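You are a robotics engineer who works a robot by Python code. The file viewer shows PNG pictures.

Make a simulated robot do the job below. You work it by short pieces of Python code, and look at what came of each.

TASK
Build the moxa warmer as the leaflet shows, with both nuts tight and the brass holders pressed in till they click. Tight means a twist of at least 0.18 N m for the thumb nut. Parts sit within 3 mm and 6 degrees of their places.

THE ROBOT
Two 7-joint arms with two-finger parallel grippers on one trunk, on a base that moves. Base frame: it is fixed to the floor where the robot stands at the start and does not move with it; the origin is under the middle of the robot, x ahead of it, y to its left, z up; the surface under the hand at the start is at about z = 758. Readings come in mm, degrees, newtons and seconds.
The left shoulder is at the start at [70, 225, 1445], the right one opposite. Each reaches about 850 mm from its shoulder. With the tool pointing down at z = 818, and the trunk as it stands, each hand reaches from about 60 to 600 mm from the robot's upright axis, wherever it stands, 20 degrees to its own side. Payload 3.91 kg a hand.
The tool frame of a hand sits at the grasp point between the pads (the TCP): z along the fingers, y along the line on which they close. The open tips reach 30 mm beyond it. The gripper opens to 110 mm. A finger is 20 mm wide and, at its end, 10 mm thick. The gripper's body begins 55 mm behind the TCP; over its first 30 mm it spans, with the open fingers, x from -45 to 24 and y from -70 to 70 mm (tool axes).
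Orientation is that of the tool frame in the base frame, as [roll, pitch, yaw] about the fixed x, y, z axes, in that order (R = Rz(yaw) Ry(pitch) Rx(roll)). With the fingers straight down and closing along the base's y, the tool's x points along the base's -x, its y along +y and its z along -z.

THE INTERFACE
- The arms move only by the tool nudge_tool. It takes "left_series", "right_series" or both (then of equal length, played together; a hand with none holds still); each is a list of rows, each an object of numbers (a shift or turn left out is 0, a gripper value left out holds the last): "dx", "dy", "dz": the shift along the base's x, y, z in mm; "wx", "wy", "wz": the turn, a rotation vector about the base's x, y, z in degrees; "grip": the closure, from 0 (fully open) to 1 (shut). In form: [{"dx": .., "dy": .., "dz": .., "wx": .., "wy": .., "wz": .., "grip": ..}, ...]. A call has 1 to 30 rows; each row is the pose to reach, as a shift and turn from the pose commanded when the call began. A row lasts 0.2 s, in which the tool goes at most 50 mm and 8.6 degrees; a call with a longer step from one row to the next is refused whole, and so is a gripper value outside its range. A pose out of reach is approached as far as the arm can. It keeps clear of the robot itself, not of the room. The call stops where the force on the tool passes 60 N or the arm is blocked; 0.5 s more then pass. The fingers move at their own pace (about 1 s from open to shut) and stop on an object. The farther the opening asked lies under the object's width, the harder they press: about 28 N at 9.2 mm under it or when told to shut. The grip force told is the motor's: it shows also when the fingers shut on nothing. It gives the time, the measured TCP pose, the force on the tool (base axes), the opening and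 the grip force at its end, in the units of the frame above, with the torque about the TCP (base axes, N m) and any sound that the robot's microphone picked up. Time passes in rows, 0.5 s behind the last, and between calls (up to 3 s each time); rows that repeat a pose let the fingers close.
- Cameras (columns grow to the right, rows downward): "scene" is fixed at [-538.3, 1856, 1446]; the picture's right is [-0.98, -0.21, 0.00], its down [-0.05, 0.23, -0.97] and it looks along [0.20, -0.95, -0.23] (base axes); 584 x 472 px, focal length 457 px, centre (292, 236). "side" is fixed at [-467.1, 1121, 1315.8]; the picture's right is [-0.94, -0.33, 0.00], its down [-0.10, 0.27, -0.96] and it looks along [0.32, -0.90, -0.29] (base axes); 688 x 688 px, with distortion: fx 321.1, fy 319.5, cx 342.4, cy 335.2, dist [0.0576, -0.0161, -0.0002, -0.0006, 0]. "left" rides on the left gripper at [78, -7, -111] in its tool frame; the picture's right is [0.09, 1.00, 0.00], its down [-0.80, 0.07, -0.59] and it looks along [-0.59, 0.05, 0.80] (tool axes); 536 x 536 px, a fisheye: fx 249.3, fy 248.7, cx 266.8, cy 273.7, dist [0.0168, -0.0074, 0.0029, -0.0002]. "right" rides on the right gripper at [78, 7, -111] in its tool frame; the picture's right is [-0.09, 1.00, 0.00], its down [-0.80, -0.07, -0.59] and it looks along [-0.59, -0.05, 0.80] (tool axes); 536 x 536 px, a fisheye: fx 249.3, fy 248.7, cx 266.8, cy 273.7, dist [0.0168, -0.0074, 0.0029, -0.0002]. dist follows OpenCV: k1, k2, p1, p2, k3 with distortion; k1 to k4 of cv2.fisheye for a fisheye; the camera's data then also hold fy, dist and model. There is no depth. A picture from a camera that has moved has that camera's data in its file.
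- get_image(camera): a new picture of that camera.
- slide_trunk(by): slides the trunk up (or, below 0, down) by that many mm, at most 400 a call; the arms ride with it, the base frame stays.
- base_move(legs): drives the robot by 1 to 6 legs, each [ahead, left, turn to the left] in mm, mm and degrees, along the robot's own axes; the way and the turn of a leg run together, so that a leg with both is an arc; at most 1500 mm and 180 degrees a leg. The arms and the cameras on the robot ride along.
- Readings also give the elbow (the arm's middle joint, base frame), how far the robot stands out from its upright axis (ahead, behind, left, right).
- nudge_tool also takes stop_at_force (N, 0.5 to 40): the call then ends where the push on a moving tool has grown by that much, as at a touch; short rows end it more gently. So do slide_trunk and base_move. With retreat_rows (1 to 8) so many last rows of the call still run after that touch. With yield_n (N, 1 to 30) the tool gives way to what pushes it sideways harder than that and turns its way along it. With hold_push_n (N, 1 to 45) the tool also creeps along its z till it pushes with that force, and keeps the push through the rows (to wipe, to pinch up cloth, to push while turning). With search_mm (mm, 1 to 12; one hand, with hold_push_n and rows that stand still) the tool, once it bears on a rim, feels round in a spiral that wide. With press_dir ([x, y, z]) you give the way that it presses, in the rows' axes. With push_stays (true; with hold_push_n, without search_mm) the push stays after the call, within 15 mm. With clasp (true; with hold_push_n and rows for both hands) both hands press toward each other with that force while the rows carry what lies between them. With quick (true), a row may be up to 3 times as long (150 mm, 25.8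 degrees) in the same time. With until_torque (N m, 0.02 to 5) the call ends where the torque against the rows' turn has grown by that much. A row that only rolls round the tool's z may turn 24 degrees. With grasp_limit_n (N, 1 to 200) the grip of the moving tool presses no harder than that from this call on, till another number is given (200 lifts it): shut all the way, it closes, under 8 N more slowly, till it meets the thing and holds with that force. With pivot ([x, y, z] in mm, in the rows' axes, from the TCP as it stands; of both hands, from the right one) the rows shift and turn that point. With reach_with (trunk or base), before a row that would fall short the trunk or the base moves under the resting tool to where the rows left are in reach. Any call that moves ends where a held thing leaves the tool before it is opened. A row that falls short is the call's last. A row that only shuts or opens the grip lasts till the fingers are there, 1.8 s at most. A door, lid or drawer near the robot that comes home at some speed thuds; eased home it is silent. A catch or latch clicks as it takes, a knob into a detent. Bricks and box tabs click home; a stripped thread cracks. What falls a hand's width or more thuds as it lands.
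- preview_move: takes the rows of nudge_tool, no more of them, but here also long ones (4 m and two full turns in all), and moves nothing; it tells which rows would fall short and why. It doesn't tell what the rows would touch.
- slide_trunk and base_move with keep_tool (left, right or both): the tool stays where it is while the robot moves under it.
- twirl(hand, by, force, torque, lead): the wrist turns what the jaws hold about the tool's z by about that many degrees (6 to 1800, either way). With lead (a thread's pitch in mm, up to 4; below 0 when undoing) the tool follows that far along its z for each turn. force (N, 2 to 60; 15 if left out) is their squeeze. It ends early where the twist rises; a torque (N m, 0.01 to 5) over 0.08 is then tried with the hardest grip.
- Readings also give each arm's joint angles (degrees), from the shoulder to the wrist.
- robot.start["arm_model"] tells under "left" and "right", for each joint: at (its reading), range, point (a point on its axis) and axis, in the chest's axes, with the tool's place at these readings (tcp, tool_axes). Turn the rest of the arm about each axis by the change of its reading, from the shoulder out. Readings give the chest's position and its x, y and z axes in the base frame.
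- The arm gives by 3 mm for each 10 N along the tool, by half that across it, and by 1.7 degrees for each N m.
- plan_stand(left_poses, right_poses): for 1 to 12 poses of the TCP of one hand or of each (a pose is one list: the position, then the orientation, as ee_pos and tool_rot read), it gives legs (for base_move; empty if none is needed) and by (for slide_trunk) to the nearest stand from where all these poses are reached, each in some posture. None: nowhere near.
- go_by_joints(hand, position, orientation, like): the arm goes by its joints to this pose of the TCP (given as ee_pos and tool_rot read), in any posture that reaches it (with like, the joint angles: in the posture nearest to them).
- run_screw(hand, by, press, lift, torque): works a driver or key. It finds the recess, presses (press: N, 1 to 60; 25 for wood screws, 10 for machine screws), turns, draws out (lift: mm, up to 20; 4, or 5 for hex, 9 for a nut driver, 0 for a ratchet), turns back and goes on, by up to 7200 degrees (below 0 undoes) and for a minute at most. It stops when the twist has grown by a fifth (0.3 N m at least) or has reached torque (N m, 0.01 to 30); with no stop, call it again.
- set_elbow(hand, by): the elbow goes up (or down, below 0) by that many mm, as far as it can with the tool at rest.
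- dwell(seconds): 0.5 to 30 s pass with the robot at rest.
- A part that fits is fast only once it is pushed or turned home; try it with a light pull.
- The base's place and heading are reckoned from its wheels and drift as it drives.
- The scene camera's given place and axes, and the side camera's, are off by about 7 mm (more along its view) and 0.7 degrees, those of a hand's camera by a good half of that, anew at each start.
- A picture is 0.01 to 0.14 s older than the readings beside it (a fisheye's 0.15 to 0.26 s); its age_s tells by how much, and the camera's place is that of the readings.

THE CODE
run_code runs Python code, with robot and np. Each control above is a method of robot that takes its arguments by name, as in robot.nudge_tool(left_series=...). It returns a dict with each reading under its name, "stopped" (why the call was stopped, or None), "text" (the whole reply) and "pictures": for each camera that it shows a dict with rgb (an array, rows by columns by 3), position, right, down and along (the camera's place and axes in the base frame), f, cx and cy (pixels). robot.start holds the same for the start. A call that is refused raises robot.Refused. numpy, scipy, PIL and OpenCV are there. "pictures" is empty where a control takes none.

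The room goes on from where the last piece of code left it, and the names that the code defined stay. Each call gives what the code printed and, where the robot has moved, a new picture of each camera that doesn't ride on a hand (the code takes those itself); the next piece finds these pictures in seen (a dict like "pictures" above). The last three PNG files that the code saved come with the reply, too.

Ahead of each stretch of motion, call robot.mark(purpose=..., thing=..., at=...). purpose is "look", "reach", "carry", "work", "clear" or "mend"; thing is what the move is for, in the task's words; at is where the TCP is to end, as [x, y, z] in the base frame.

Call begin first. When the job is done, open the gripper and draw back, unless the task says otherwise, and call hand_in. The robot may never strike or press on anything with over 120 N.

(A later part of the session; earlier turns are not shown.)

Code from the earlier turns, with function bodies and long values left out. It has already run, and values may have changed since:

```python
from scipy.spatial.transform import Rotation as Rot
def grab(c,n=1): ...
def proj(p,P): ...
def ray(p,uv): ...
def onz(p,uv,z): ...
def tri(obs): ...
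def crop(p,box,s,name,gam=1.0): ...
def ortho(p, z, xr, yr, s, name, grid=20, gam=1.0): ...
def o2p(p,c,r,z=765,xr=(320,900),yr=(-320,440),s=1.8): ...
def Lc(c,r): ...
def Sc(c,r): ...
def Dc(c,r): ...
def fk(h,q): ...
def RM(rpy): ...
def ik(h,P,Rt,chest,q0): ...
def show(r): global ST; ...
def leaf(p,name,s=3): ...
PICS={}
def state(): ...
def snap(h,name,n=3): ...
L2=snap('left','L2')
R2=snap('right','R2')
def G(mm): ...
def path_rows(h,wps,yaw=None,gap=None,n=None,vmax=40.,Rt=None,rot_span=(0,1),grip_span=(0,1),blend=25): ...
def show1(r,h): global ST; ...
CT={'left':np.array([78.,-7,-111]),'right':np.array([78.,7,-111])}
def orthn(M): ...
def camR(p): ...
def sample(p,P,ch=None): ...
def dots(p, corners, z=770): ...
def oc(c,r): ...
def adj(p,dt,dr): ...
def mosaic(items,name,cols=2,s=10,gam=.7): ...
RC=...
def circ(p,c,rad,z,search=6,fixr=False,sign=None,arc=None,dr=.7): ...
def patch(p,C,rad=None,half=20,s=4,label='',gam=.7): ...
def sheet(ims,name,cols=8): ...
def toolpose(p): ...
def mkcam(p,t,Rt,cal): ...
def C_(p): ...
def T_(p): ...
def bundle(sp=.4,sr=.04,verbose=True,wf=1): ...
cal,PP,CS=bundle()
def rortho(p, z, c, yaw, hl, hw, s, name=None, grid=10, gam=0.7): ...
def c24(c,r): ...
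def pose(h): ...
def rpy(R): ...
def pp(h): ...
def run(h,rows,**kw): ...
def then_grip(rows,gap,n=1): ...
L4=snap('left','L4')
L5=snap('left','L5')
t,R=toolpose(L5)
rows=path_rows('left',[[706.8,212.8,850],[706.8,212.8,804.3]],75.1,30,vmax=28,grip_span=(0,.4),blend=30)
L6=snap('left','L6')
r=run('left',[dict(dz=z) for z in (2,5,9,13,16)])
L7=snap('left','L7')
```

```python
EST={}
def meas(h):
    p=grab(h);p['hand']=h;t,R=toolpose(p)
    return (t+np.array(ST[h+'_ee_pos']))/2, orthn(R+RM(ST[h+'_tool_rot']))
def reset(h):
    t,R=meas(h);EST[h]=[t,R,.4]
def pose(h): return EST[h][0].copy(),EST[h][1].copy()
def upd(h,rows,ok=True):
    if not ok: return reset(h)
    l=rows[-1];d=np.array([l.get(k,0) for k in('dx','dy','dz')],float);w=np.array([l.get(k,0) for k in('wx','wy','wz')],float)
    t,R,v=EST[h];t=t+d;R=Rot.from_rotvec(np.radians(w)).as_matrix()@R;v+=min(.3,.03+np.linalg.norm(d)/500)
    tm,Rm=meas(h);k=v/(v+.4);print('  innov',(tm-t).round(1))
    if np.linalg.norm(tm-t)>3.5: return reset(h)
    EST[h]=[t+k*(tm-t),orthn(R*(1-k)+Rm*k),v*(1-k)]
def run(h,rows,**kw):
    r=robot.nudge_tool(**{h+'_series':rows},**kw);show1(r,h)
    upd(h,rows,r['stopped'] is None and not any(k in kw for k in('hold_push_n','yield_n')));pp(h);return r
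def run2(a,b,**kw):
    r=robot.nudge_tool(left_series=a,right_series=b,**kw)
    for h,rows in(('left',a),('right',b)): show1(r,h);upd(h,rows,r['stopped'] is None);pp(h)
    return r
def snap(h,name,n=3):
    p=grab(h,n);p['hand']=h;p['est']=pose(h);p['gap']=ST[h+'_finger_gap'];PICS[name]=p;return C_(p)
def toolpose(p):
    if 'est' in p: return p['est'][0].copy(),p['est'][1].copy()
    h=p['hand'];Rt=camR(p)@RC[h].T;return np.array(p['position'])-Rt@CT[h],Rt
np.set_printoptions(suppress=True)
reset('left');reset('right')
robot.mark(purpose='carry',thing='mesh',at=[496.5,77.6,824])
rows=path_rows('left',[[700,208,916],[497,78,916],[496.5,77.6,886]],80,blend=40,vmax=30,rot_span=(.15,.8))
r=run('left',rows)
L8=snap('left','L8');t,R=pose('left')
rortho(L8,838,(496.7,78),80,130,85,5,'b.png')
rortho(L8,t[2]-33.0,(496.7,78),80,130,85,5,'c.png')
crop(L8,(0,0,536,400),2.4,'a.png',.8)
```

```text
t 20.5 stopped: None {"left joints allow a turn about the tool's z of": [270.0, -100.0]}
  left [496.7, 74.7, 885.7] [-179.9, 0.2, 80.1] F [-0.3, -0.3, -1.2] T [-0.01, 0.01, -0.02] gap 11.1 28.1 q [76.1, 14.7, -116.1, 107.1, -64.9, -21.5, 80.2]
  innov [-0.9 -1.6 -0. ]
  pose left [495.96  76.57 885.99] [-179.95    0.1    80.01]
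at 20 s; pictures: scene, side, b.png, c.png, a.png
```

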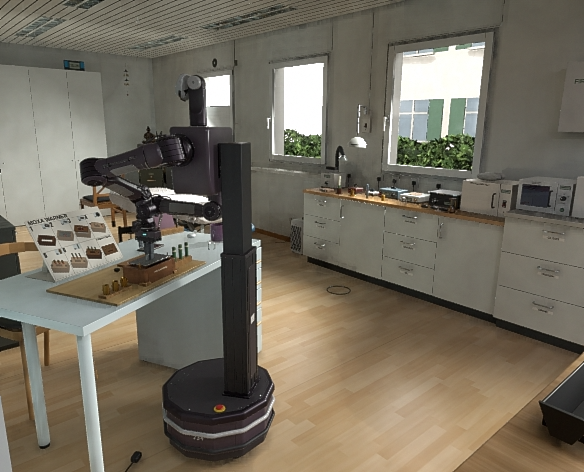

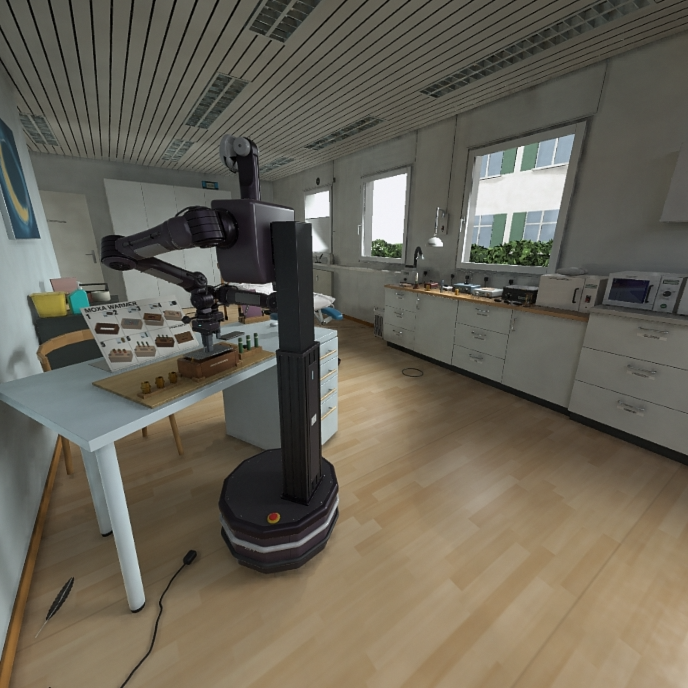

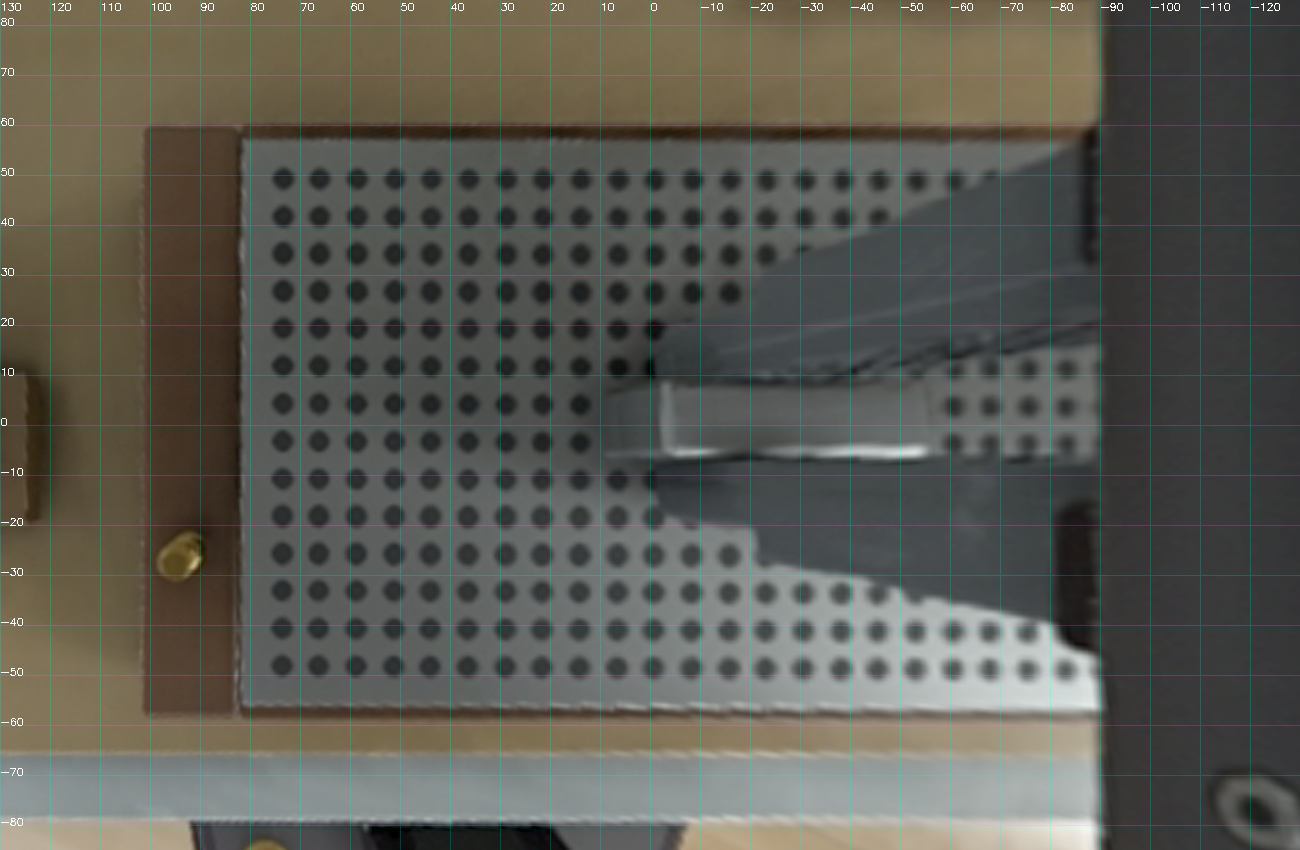

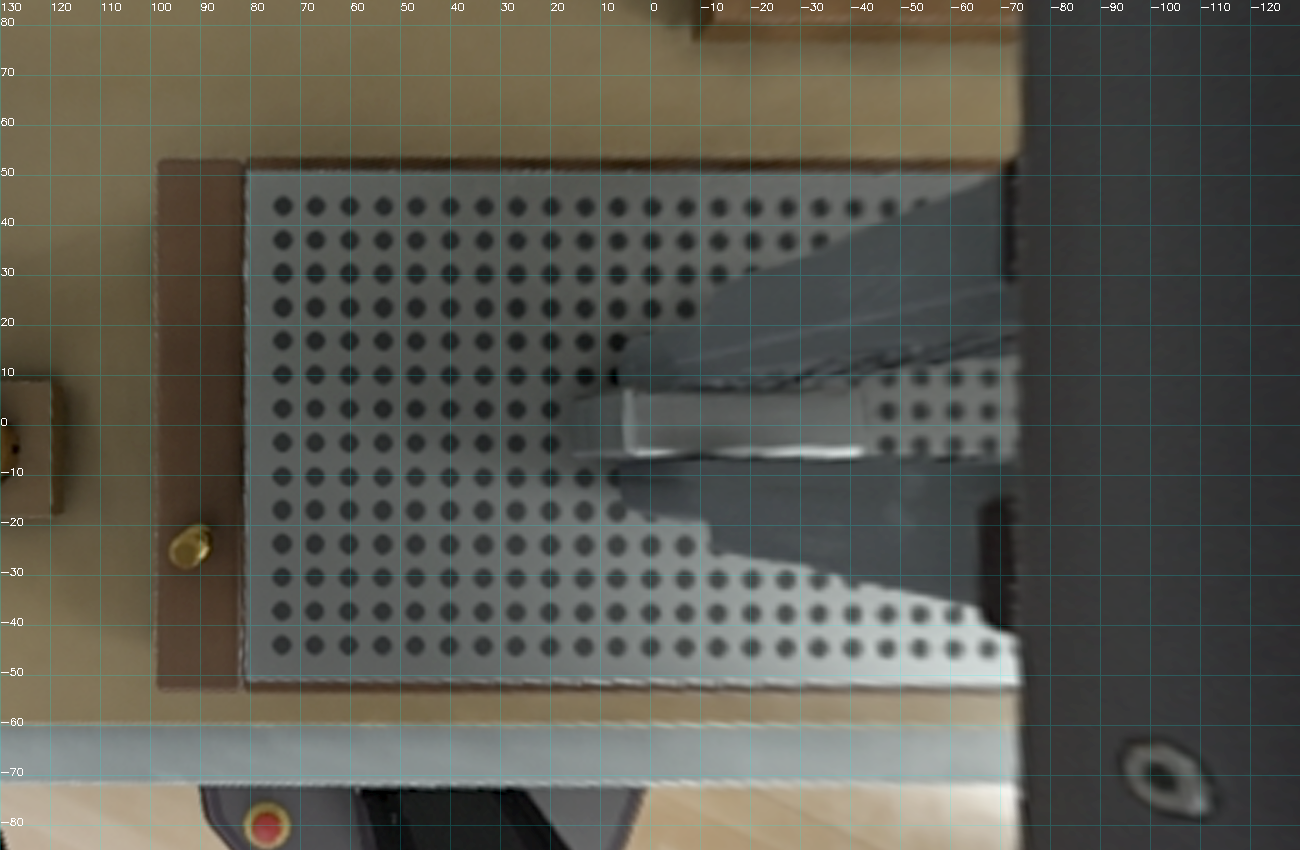

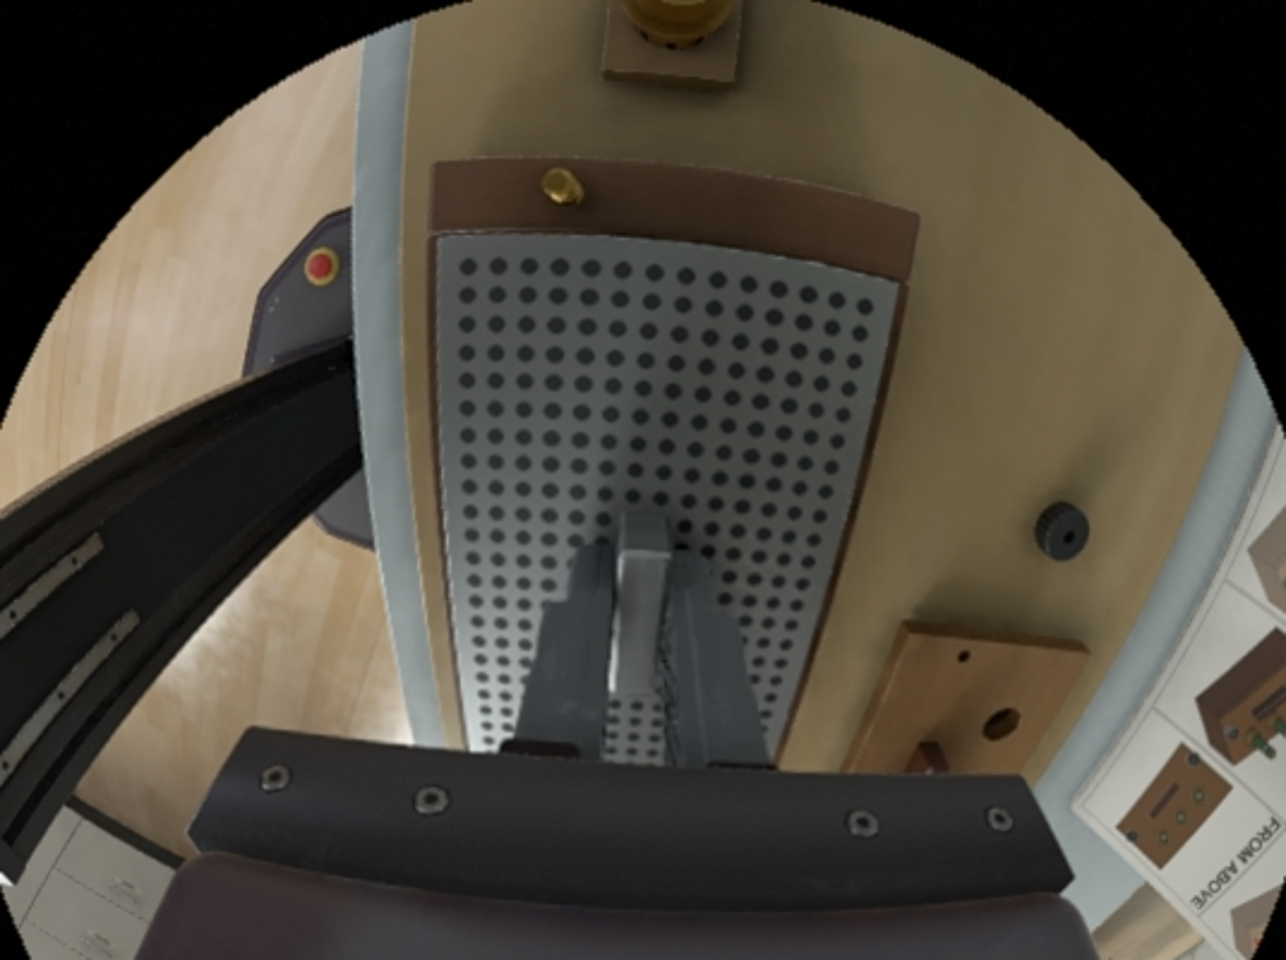

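```python
UA=np.array([np.cos(np.radians(80)),np.sin(np.radians(80)),0]);UB=np.array([UA[1],-UA[0],0])
def rowsd(ds,**kw): return [dict(dx=float(d[0]),dy=float(d[1]),dz=float(d[2]),**kw) for d in ds]
o=.6*UA+.95*UB
zs=[4,8,11,14,18,23,28,33,38,43,48,53,57,60,62,64,66,68,70]
r=run('left',rowsd([o-[0,0,z] for z in zs]),stop_at_force=3)
L9=snap('left','L9');t,R=pose('left')
rortho(L9,838,(496.7,78),80,130,85,5,'b.png')
crop(L9,(0,0,536,400),2.4,'a.png',.8)
```

```text
t 24.3 stopped: stopped in row 17 (left hand): the force on the tool changed by as much as was asked; the commanded pose now lies on the row's line, as far along as the tool got {"left joints allow a turn about the tool's z of": [260.0, -130.0], 'stopped in row 17 (left hand)': "the force on the tool changed by as much as was asked; the commanded pose now lies on the row's line, as far along as the tool got"}
  left [496.0, 77.6, 825.2] [-179.9, 0.1, 80.2] F [0.1, -1.0, -0.1] T [0.08, -0.03, 0.07] gap 11.1 27.9 q [69.4, 13.0, -120.1, 97.5, -57.5, -24.3, 72.5]
  pose left [496.57  77.94 825.18] [-179.88    0.11   80.1 ]
at 24 s; pictures: scene, side, b.png, a.png
```

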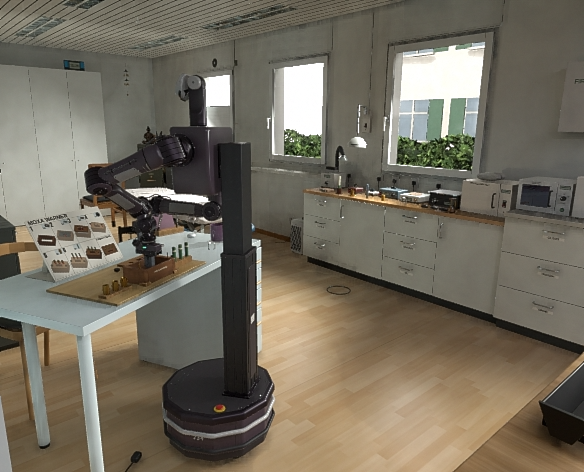

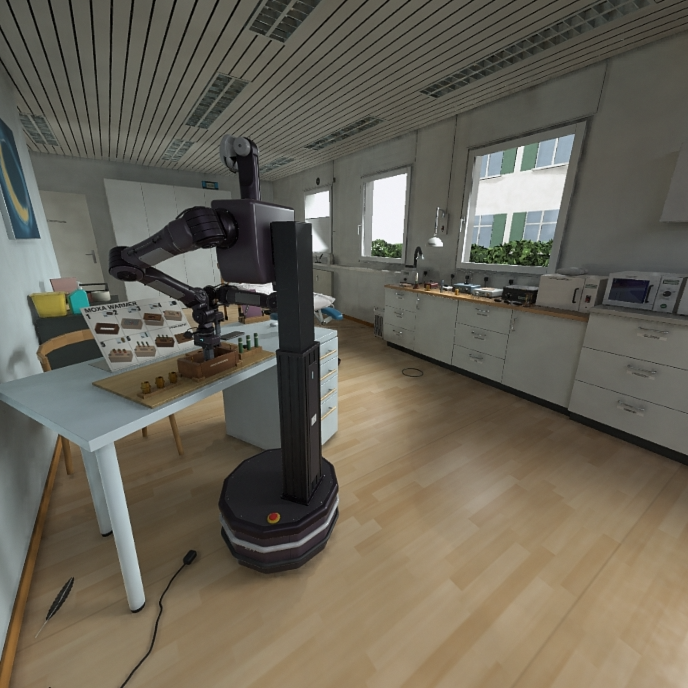

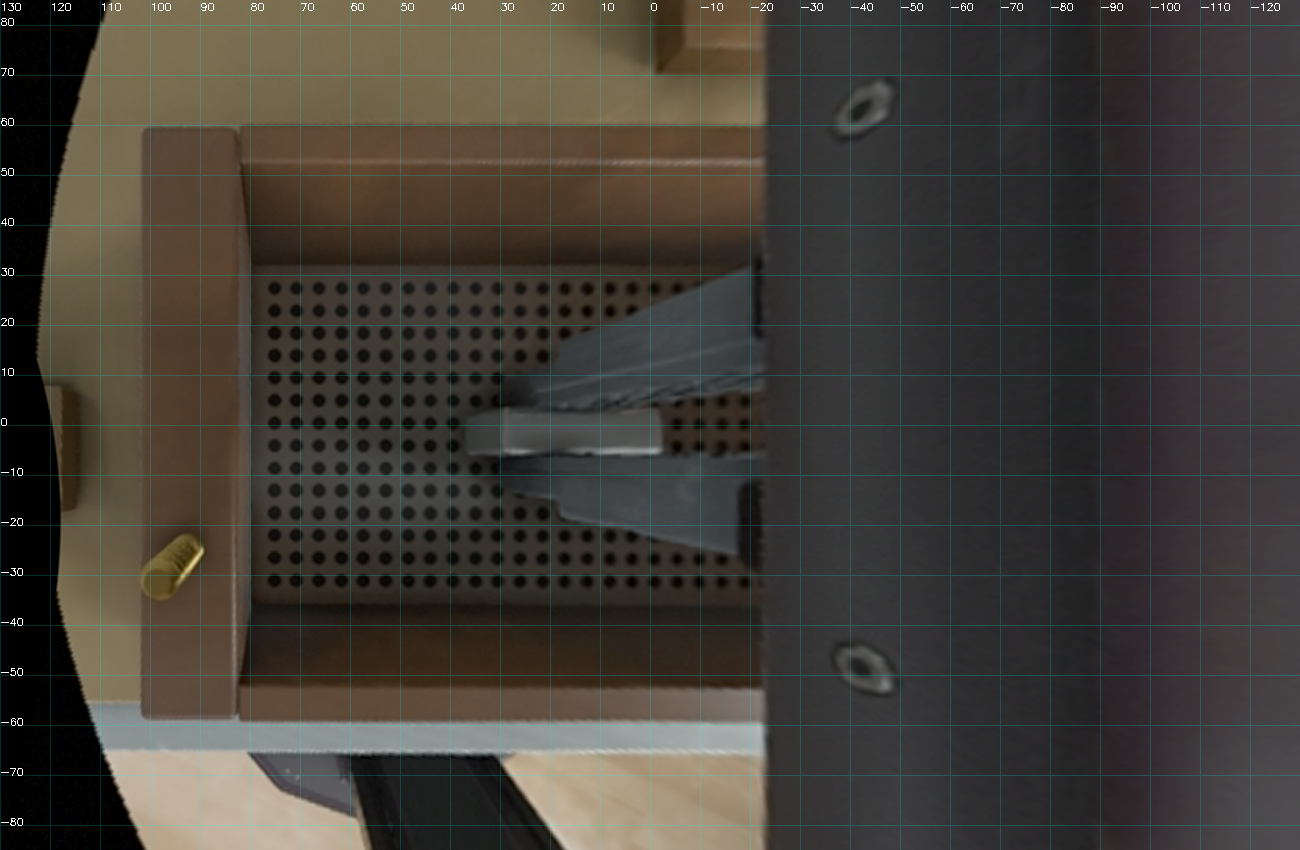

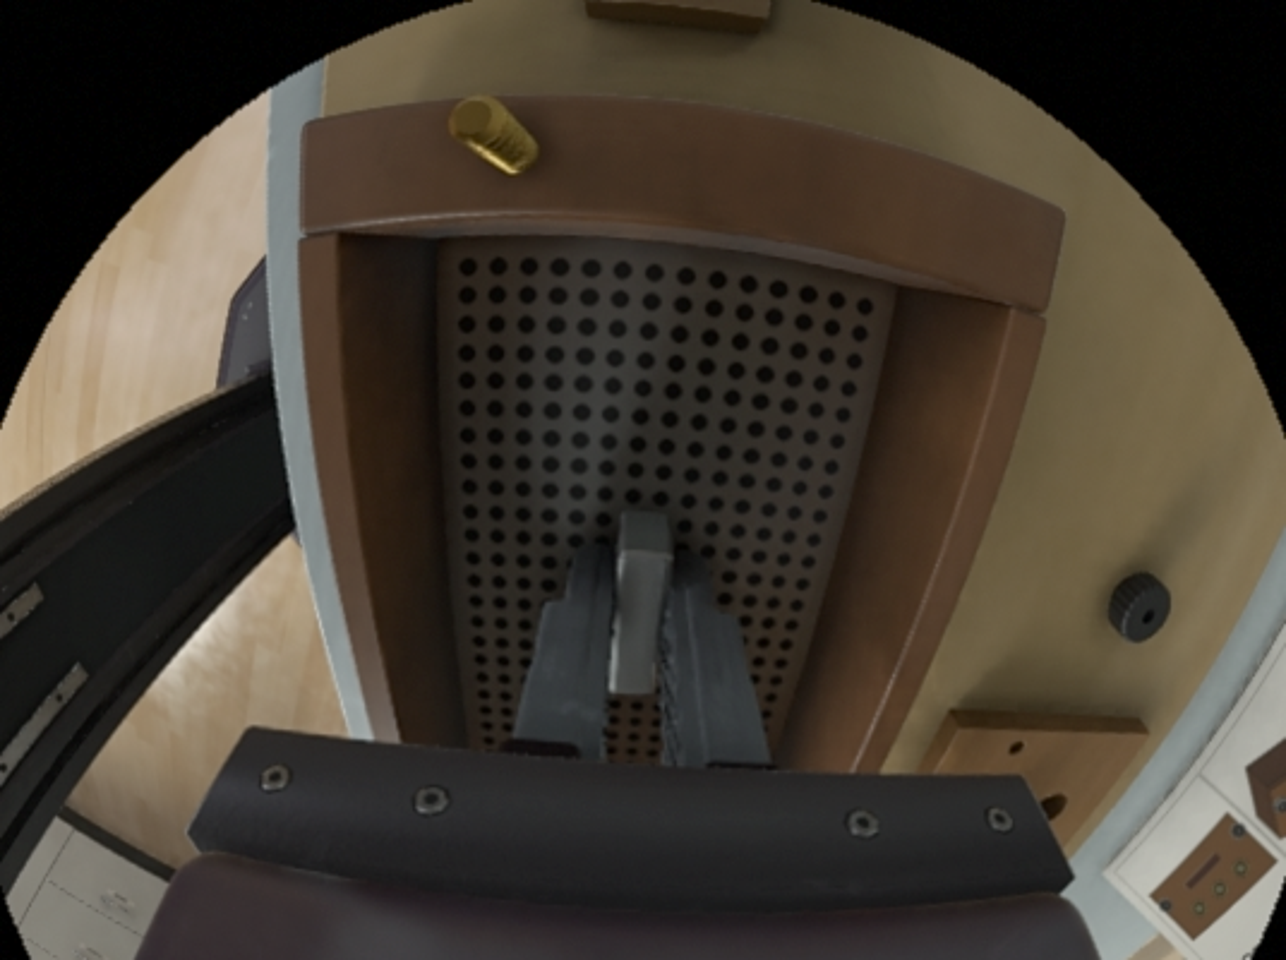

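```python
reset('right');R4=snap('right','R4');pp('right');print(ST['right_ee_pos'],meas('right')[0])
rortho(R4,780,(627.8,-109.6),80,130,95,5,'a.png')
rortho(R4,802,(627.8,-109.6),80,130,95,5,'b.png')
for k in('sL','sR'): print(circ(R4,PP[k],3.3,780,sign=1))
for k in('h2','h3'): print(circ(R4,PP[k],12,780,sign=1))
print('handle',tri([(C_('R3'),c24(612,381)),(C_('R2'),proj(R2,[760-518/3.6,100-790/3.6,781]))]))
```

```text
pose right [ 625.52 -108.38  880.38] [-179.84   -0.23 -100.07]
[625.5, -107.3, 879.9] [ 625.51583804 -108.37674263  880.38054121]
(array([646.96392924, -15.5877708 , 780.        ]), np.float64(3.131977444819632), np.float64(8.21210286012778))
(array([ 613.83332164, -203.49125194,  780.        ]), np.float64(3.3474407758378653), np.float64(11.306655585099628))
(array([ 676.95314626, -117.83523235,  780.        ]), np.float64(12.061049539539223), np.float64(8.028671418056517))
(array([ 667.82577743, -169.50154101,  780.        ]), np.float64(11.821645519937727), np.float64(8.87145346745653))
handle (array([ 619. , -147. ,  798.9]), [[-0.7, 0.2], [0.1, -0.4]])
at 24 s; pictures: a.png, b.png
```

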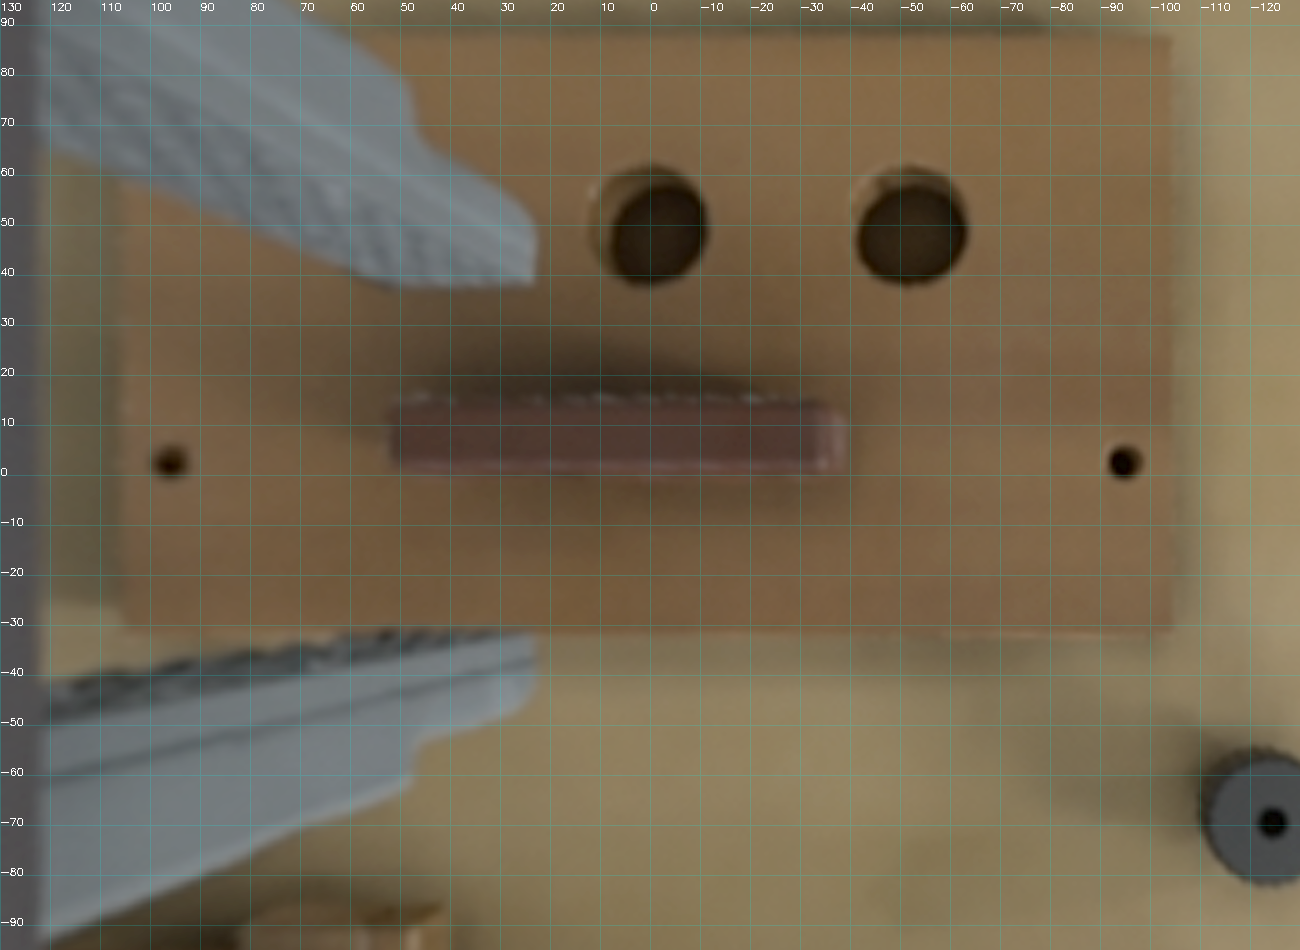

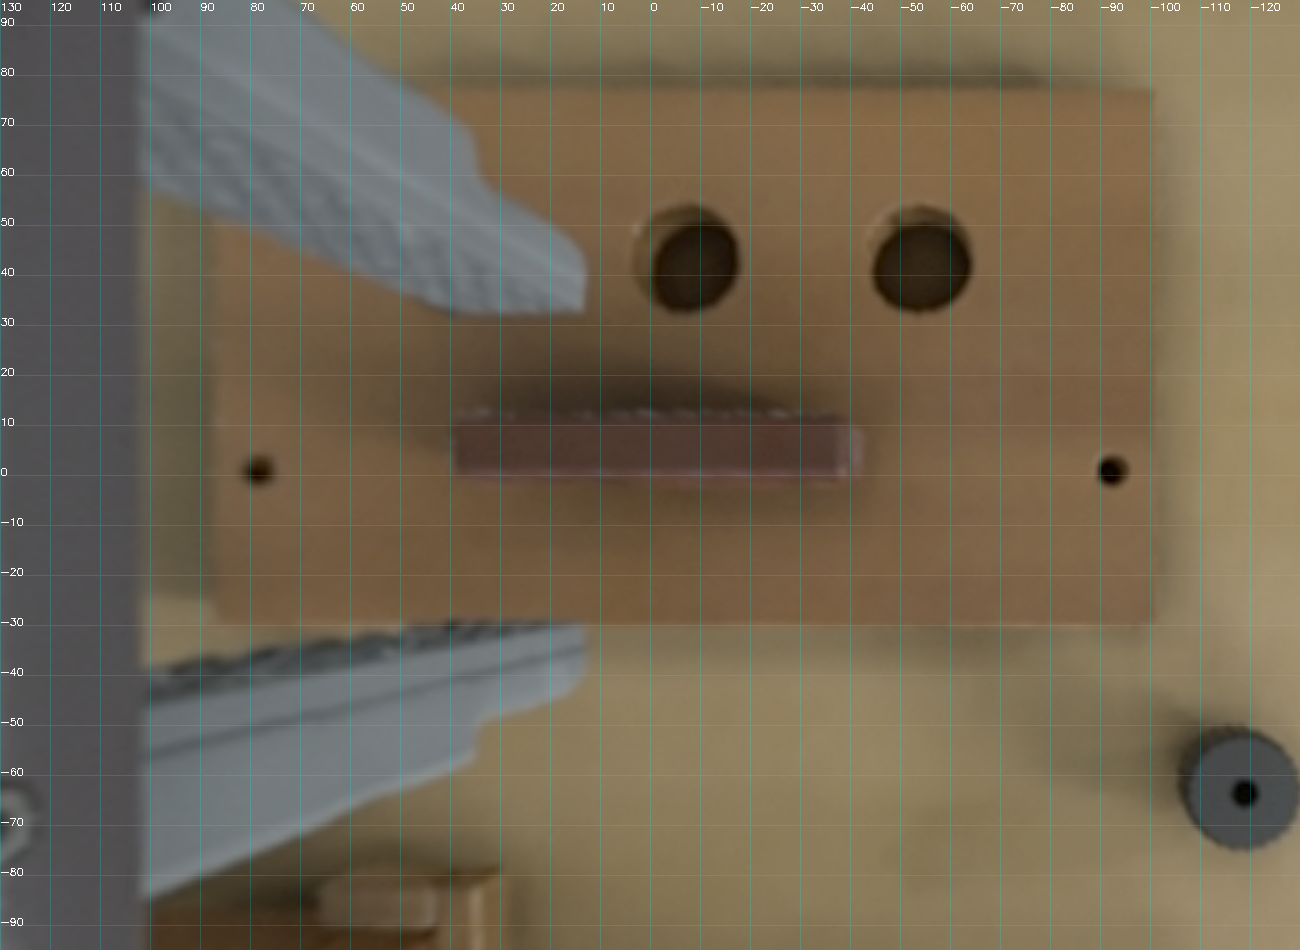

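```python
robot.mark(purpose='clear',thing='mesh',at=[565,290,900])
r=run('left',[dict(grip=G(40))])
a=path_rows('left',[[497,78,915],[565,290,900]],170,blend=25,rot_span=(.25,1))
b=path_rows('right',[[633.6,-110.2,845],[633.6,-110.2,813.3]],-100,30,n=len(a))
print(len(a),robot.preview_move(left_series=a,right_series=b)['text'])
robot.mark(purpose='reach',thing='lid',at=[633.6,-110.2,813.3])
r=run2(a+[a[-1]],then_grip(b,0))
R5=snap('right','R5');L10=snap('left','L10')
rortho(R5,780,(627.8,-109.6),80,130,95,5,'b.png')
crop(L10,(0,0,536,400),2.4,'a.png',.8)
```

```text
t 25.3 stopped: None {'left_mean force': [-0.26, -0.03, -0.21], 'right_mean force': [0.09, 0.0, 0.14], "left joints allow a turn about the tool's z of": [260.0, -130.0]}
  left [497.5, 76.8, 824.7] [-179.9, 0.1, 80.2] F [-0.1, 0.2, 0.3] T [0.0, -0.05, 0.0] gap 40.2 0.1 q [69.3, 12.9, -120.1, 97.3, -57.5, -24.2, 72.4]
  innov [ 1.1 -1.  -0.3]
  pose left [497.15  77.4  825.01] [-179.89    0.12   80.11]
20 every row is in reach
t 30.3 stopped: None {"left joints allow a turn about the tool's z of": [310.0, -40.0], "right joints allow a turn about the tool's z of": [200.0, -210.0]}
  left [564.9, 289.6, 898.6] [180.0, 0.0, 170.1] F [-0.4, -0.3, 0.5] T [-0.02, 0.0, 0.0] gap 40.2 0.0 q [73.6, 56.6, -107.1, 110.4, -63.5, -19.0, 130.4]
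  innov [-0.5 -0.2 -1. ]
  pose left [564.74 289.89 899.44] [-180.     -0.02  170.02]
t 30.3 stopped: None {"left joints allow a turn about the tool's z of": [310.0, -40.0], "right joints allow a turn about the tool's z of": [200.0, -210.0]}
  right [632.5, -109.4, 812.6] [179.8, -0.1, -100.0] F [-0.5, -0.6, 0.6] T [0.09, -0.13, -0.02] gap 13.6 27.8 q [0.5, 2.2, -5.8, 86.4, -32.6, -86.0, -41.3]
  innov [-1.6  1.4 -1. ]
  pose right [ 632.68 -109.4   812.72] [ 179.92   -0.09 -100.01]
at 30 s; pictures: scene, side, b.png, a.png
```

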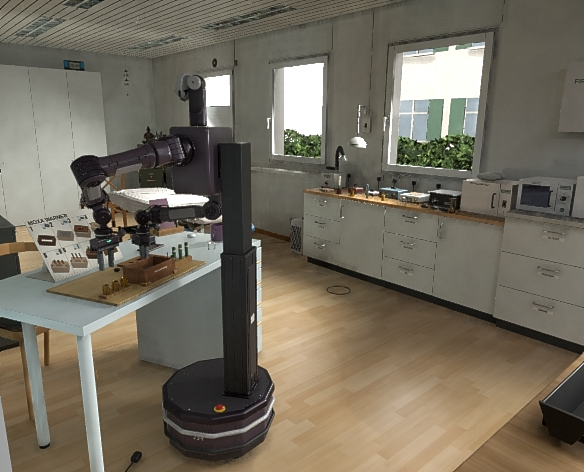

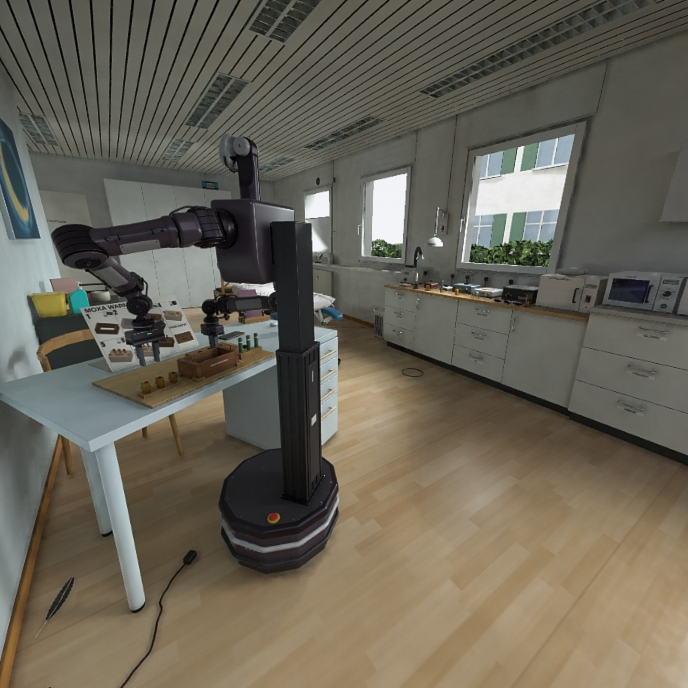

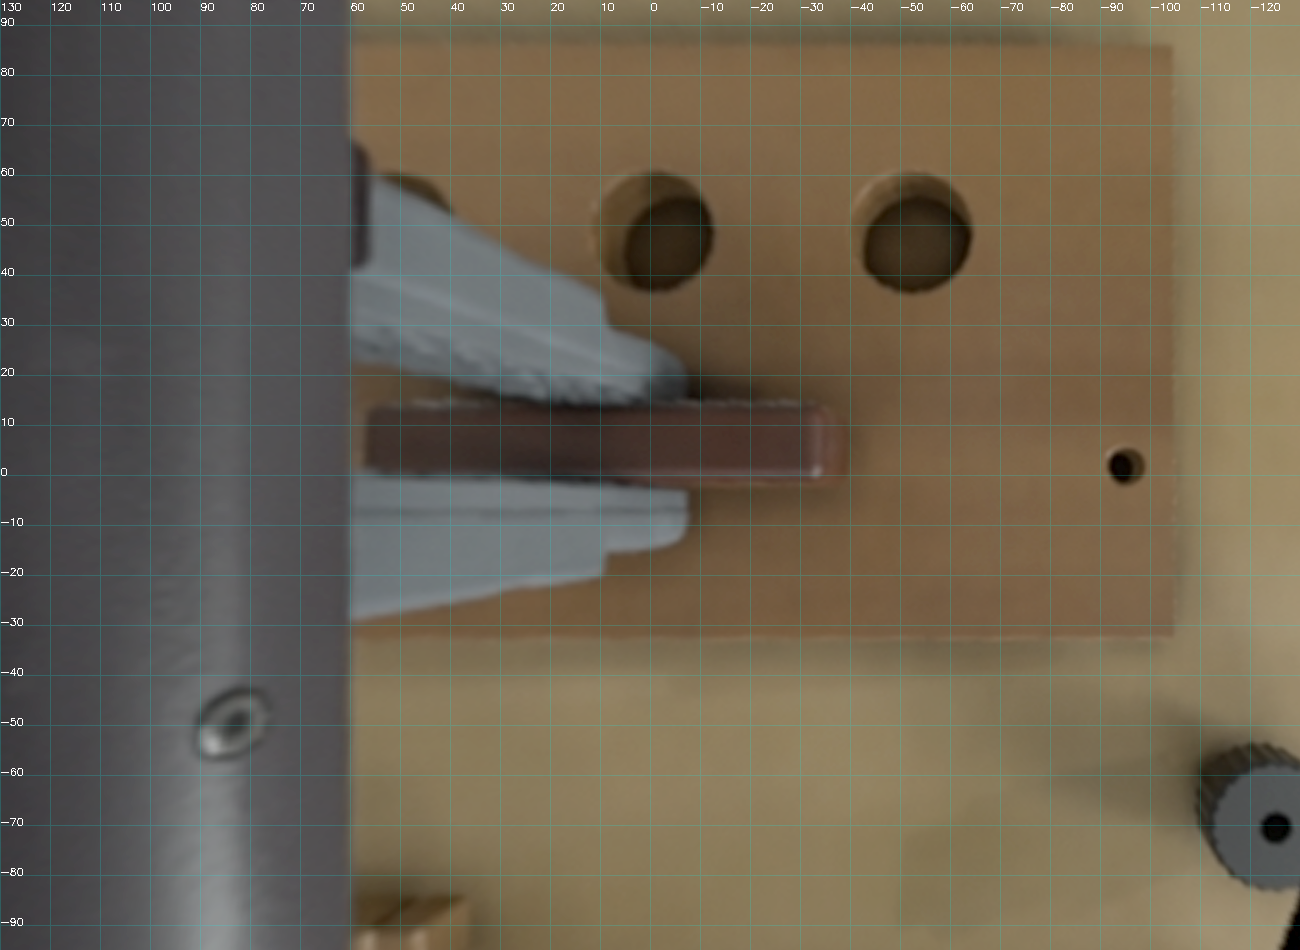

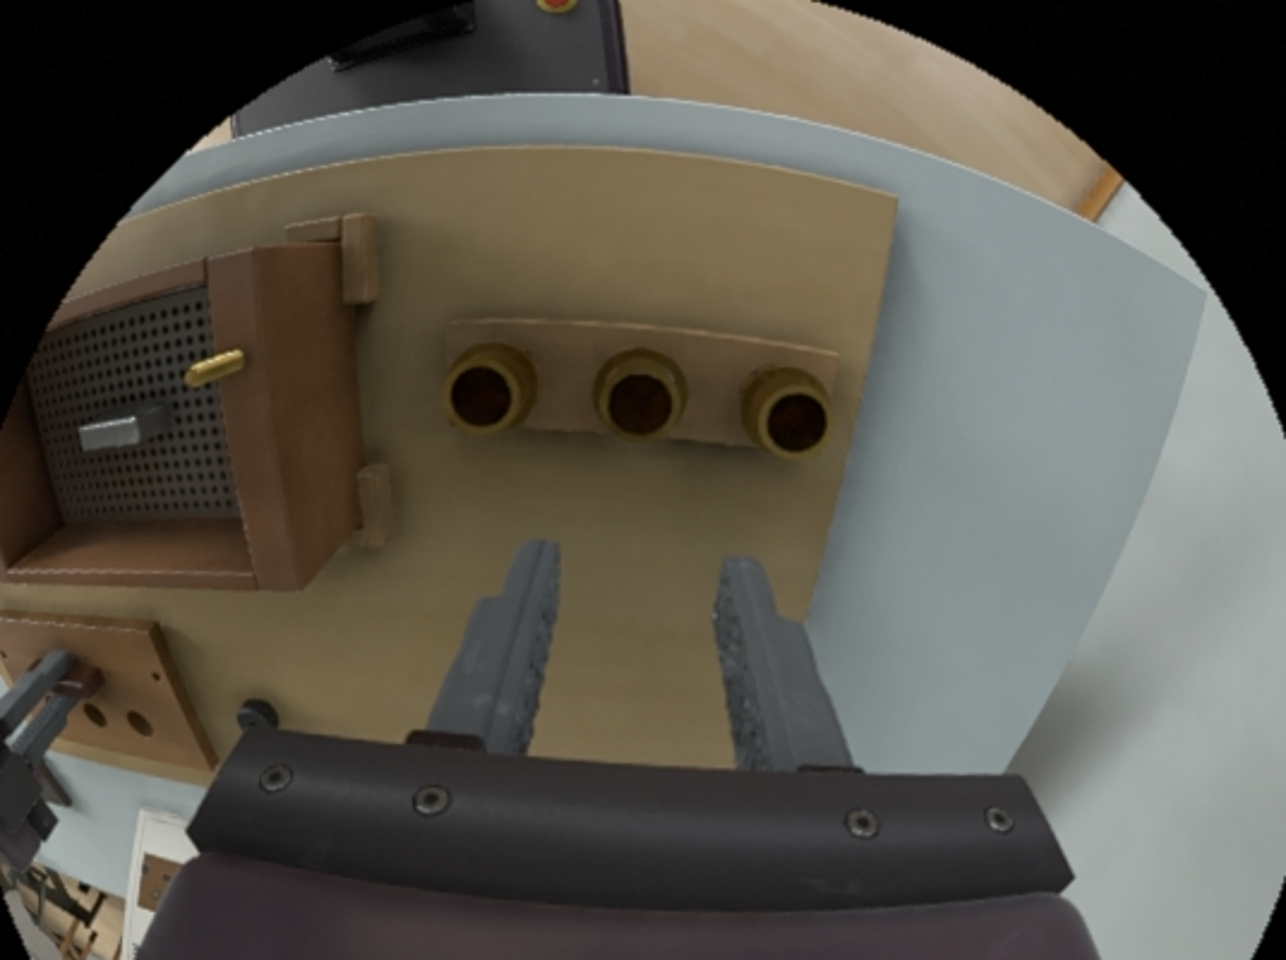

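```python
TL=np.array([474.3,81.9,0])
robot.mark(purpose='carry',thing='lid',at=[474.3,81.9,881])
rows=path_rows('right',[[628,-100,925],TL+48*UB+[0,0,920]],-100,blend=40,vmax=26)
print(len(rows),robot.preview_move(right_series=rows)['text'])
r=run('right',rows)
R6=snap('right','R6');L11=snap('left','L11');t,R=pose('right')
rortho(R6,838,(471,81.6),80,130,95,5,'b.png')
rortho(R6,t[2]-32.7,(471,81.6),80,130,95,5,'c.png')
crop(L11,(0,0,536,400),2.4,'a.png',.8)
```

```text
16 every row is in reach
t 34.5 stopped: None {"right joints allow a turn about the tool's z of": [0.0, -100.0]}
  right [523.0, 75.6, 920.6] [179.7, -0.1, -100.0] F [-0.4, -0.1, -2.1] T [0.0, 0.03, 0.0] gap 13.5 28.2 q [-3.3, 2.1, -43.2, 107.6, -2.8, -103.8, -33.6]
  innov [1.  0.8 0.9]
  pose right [522.12  74.01 920.53] [179.84  -0.08 -99.99]
at 34 s; pictures: scene, side, b.png, c.png, a.png
```

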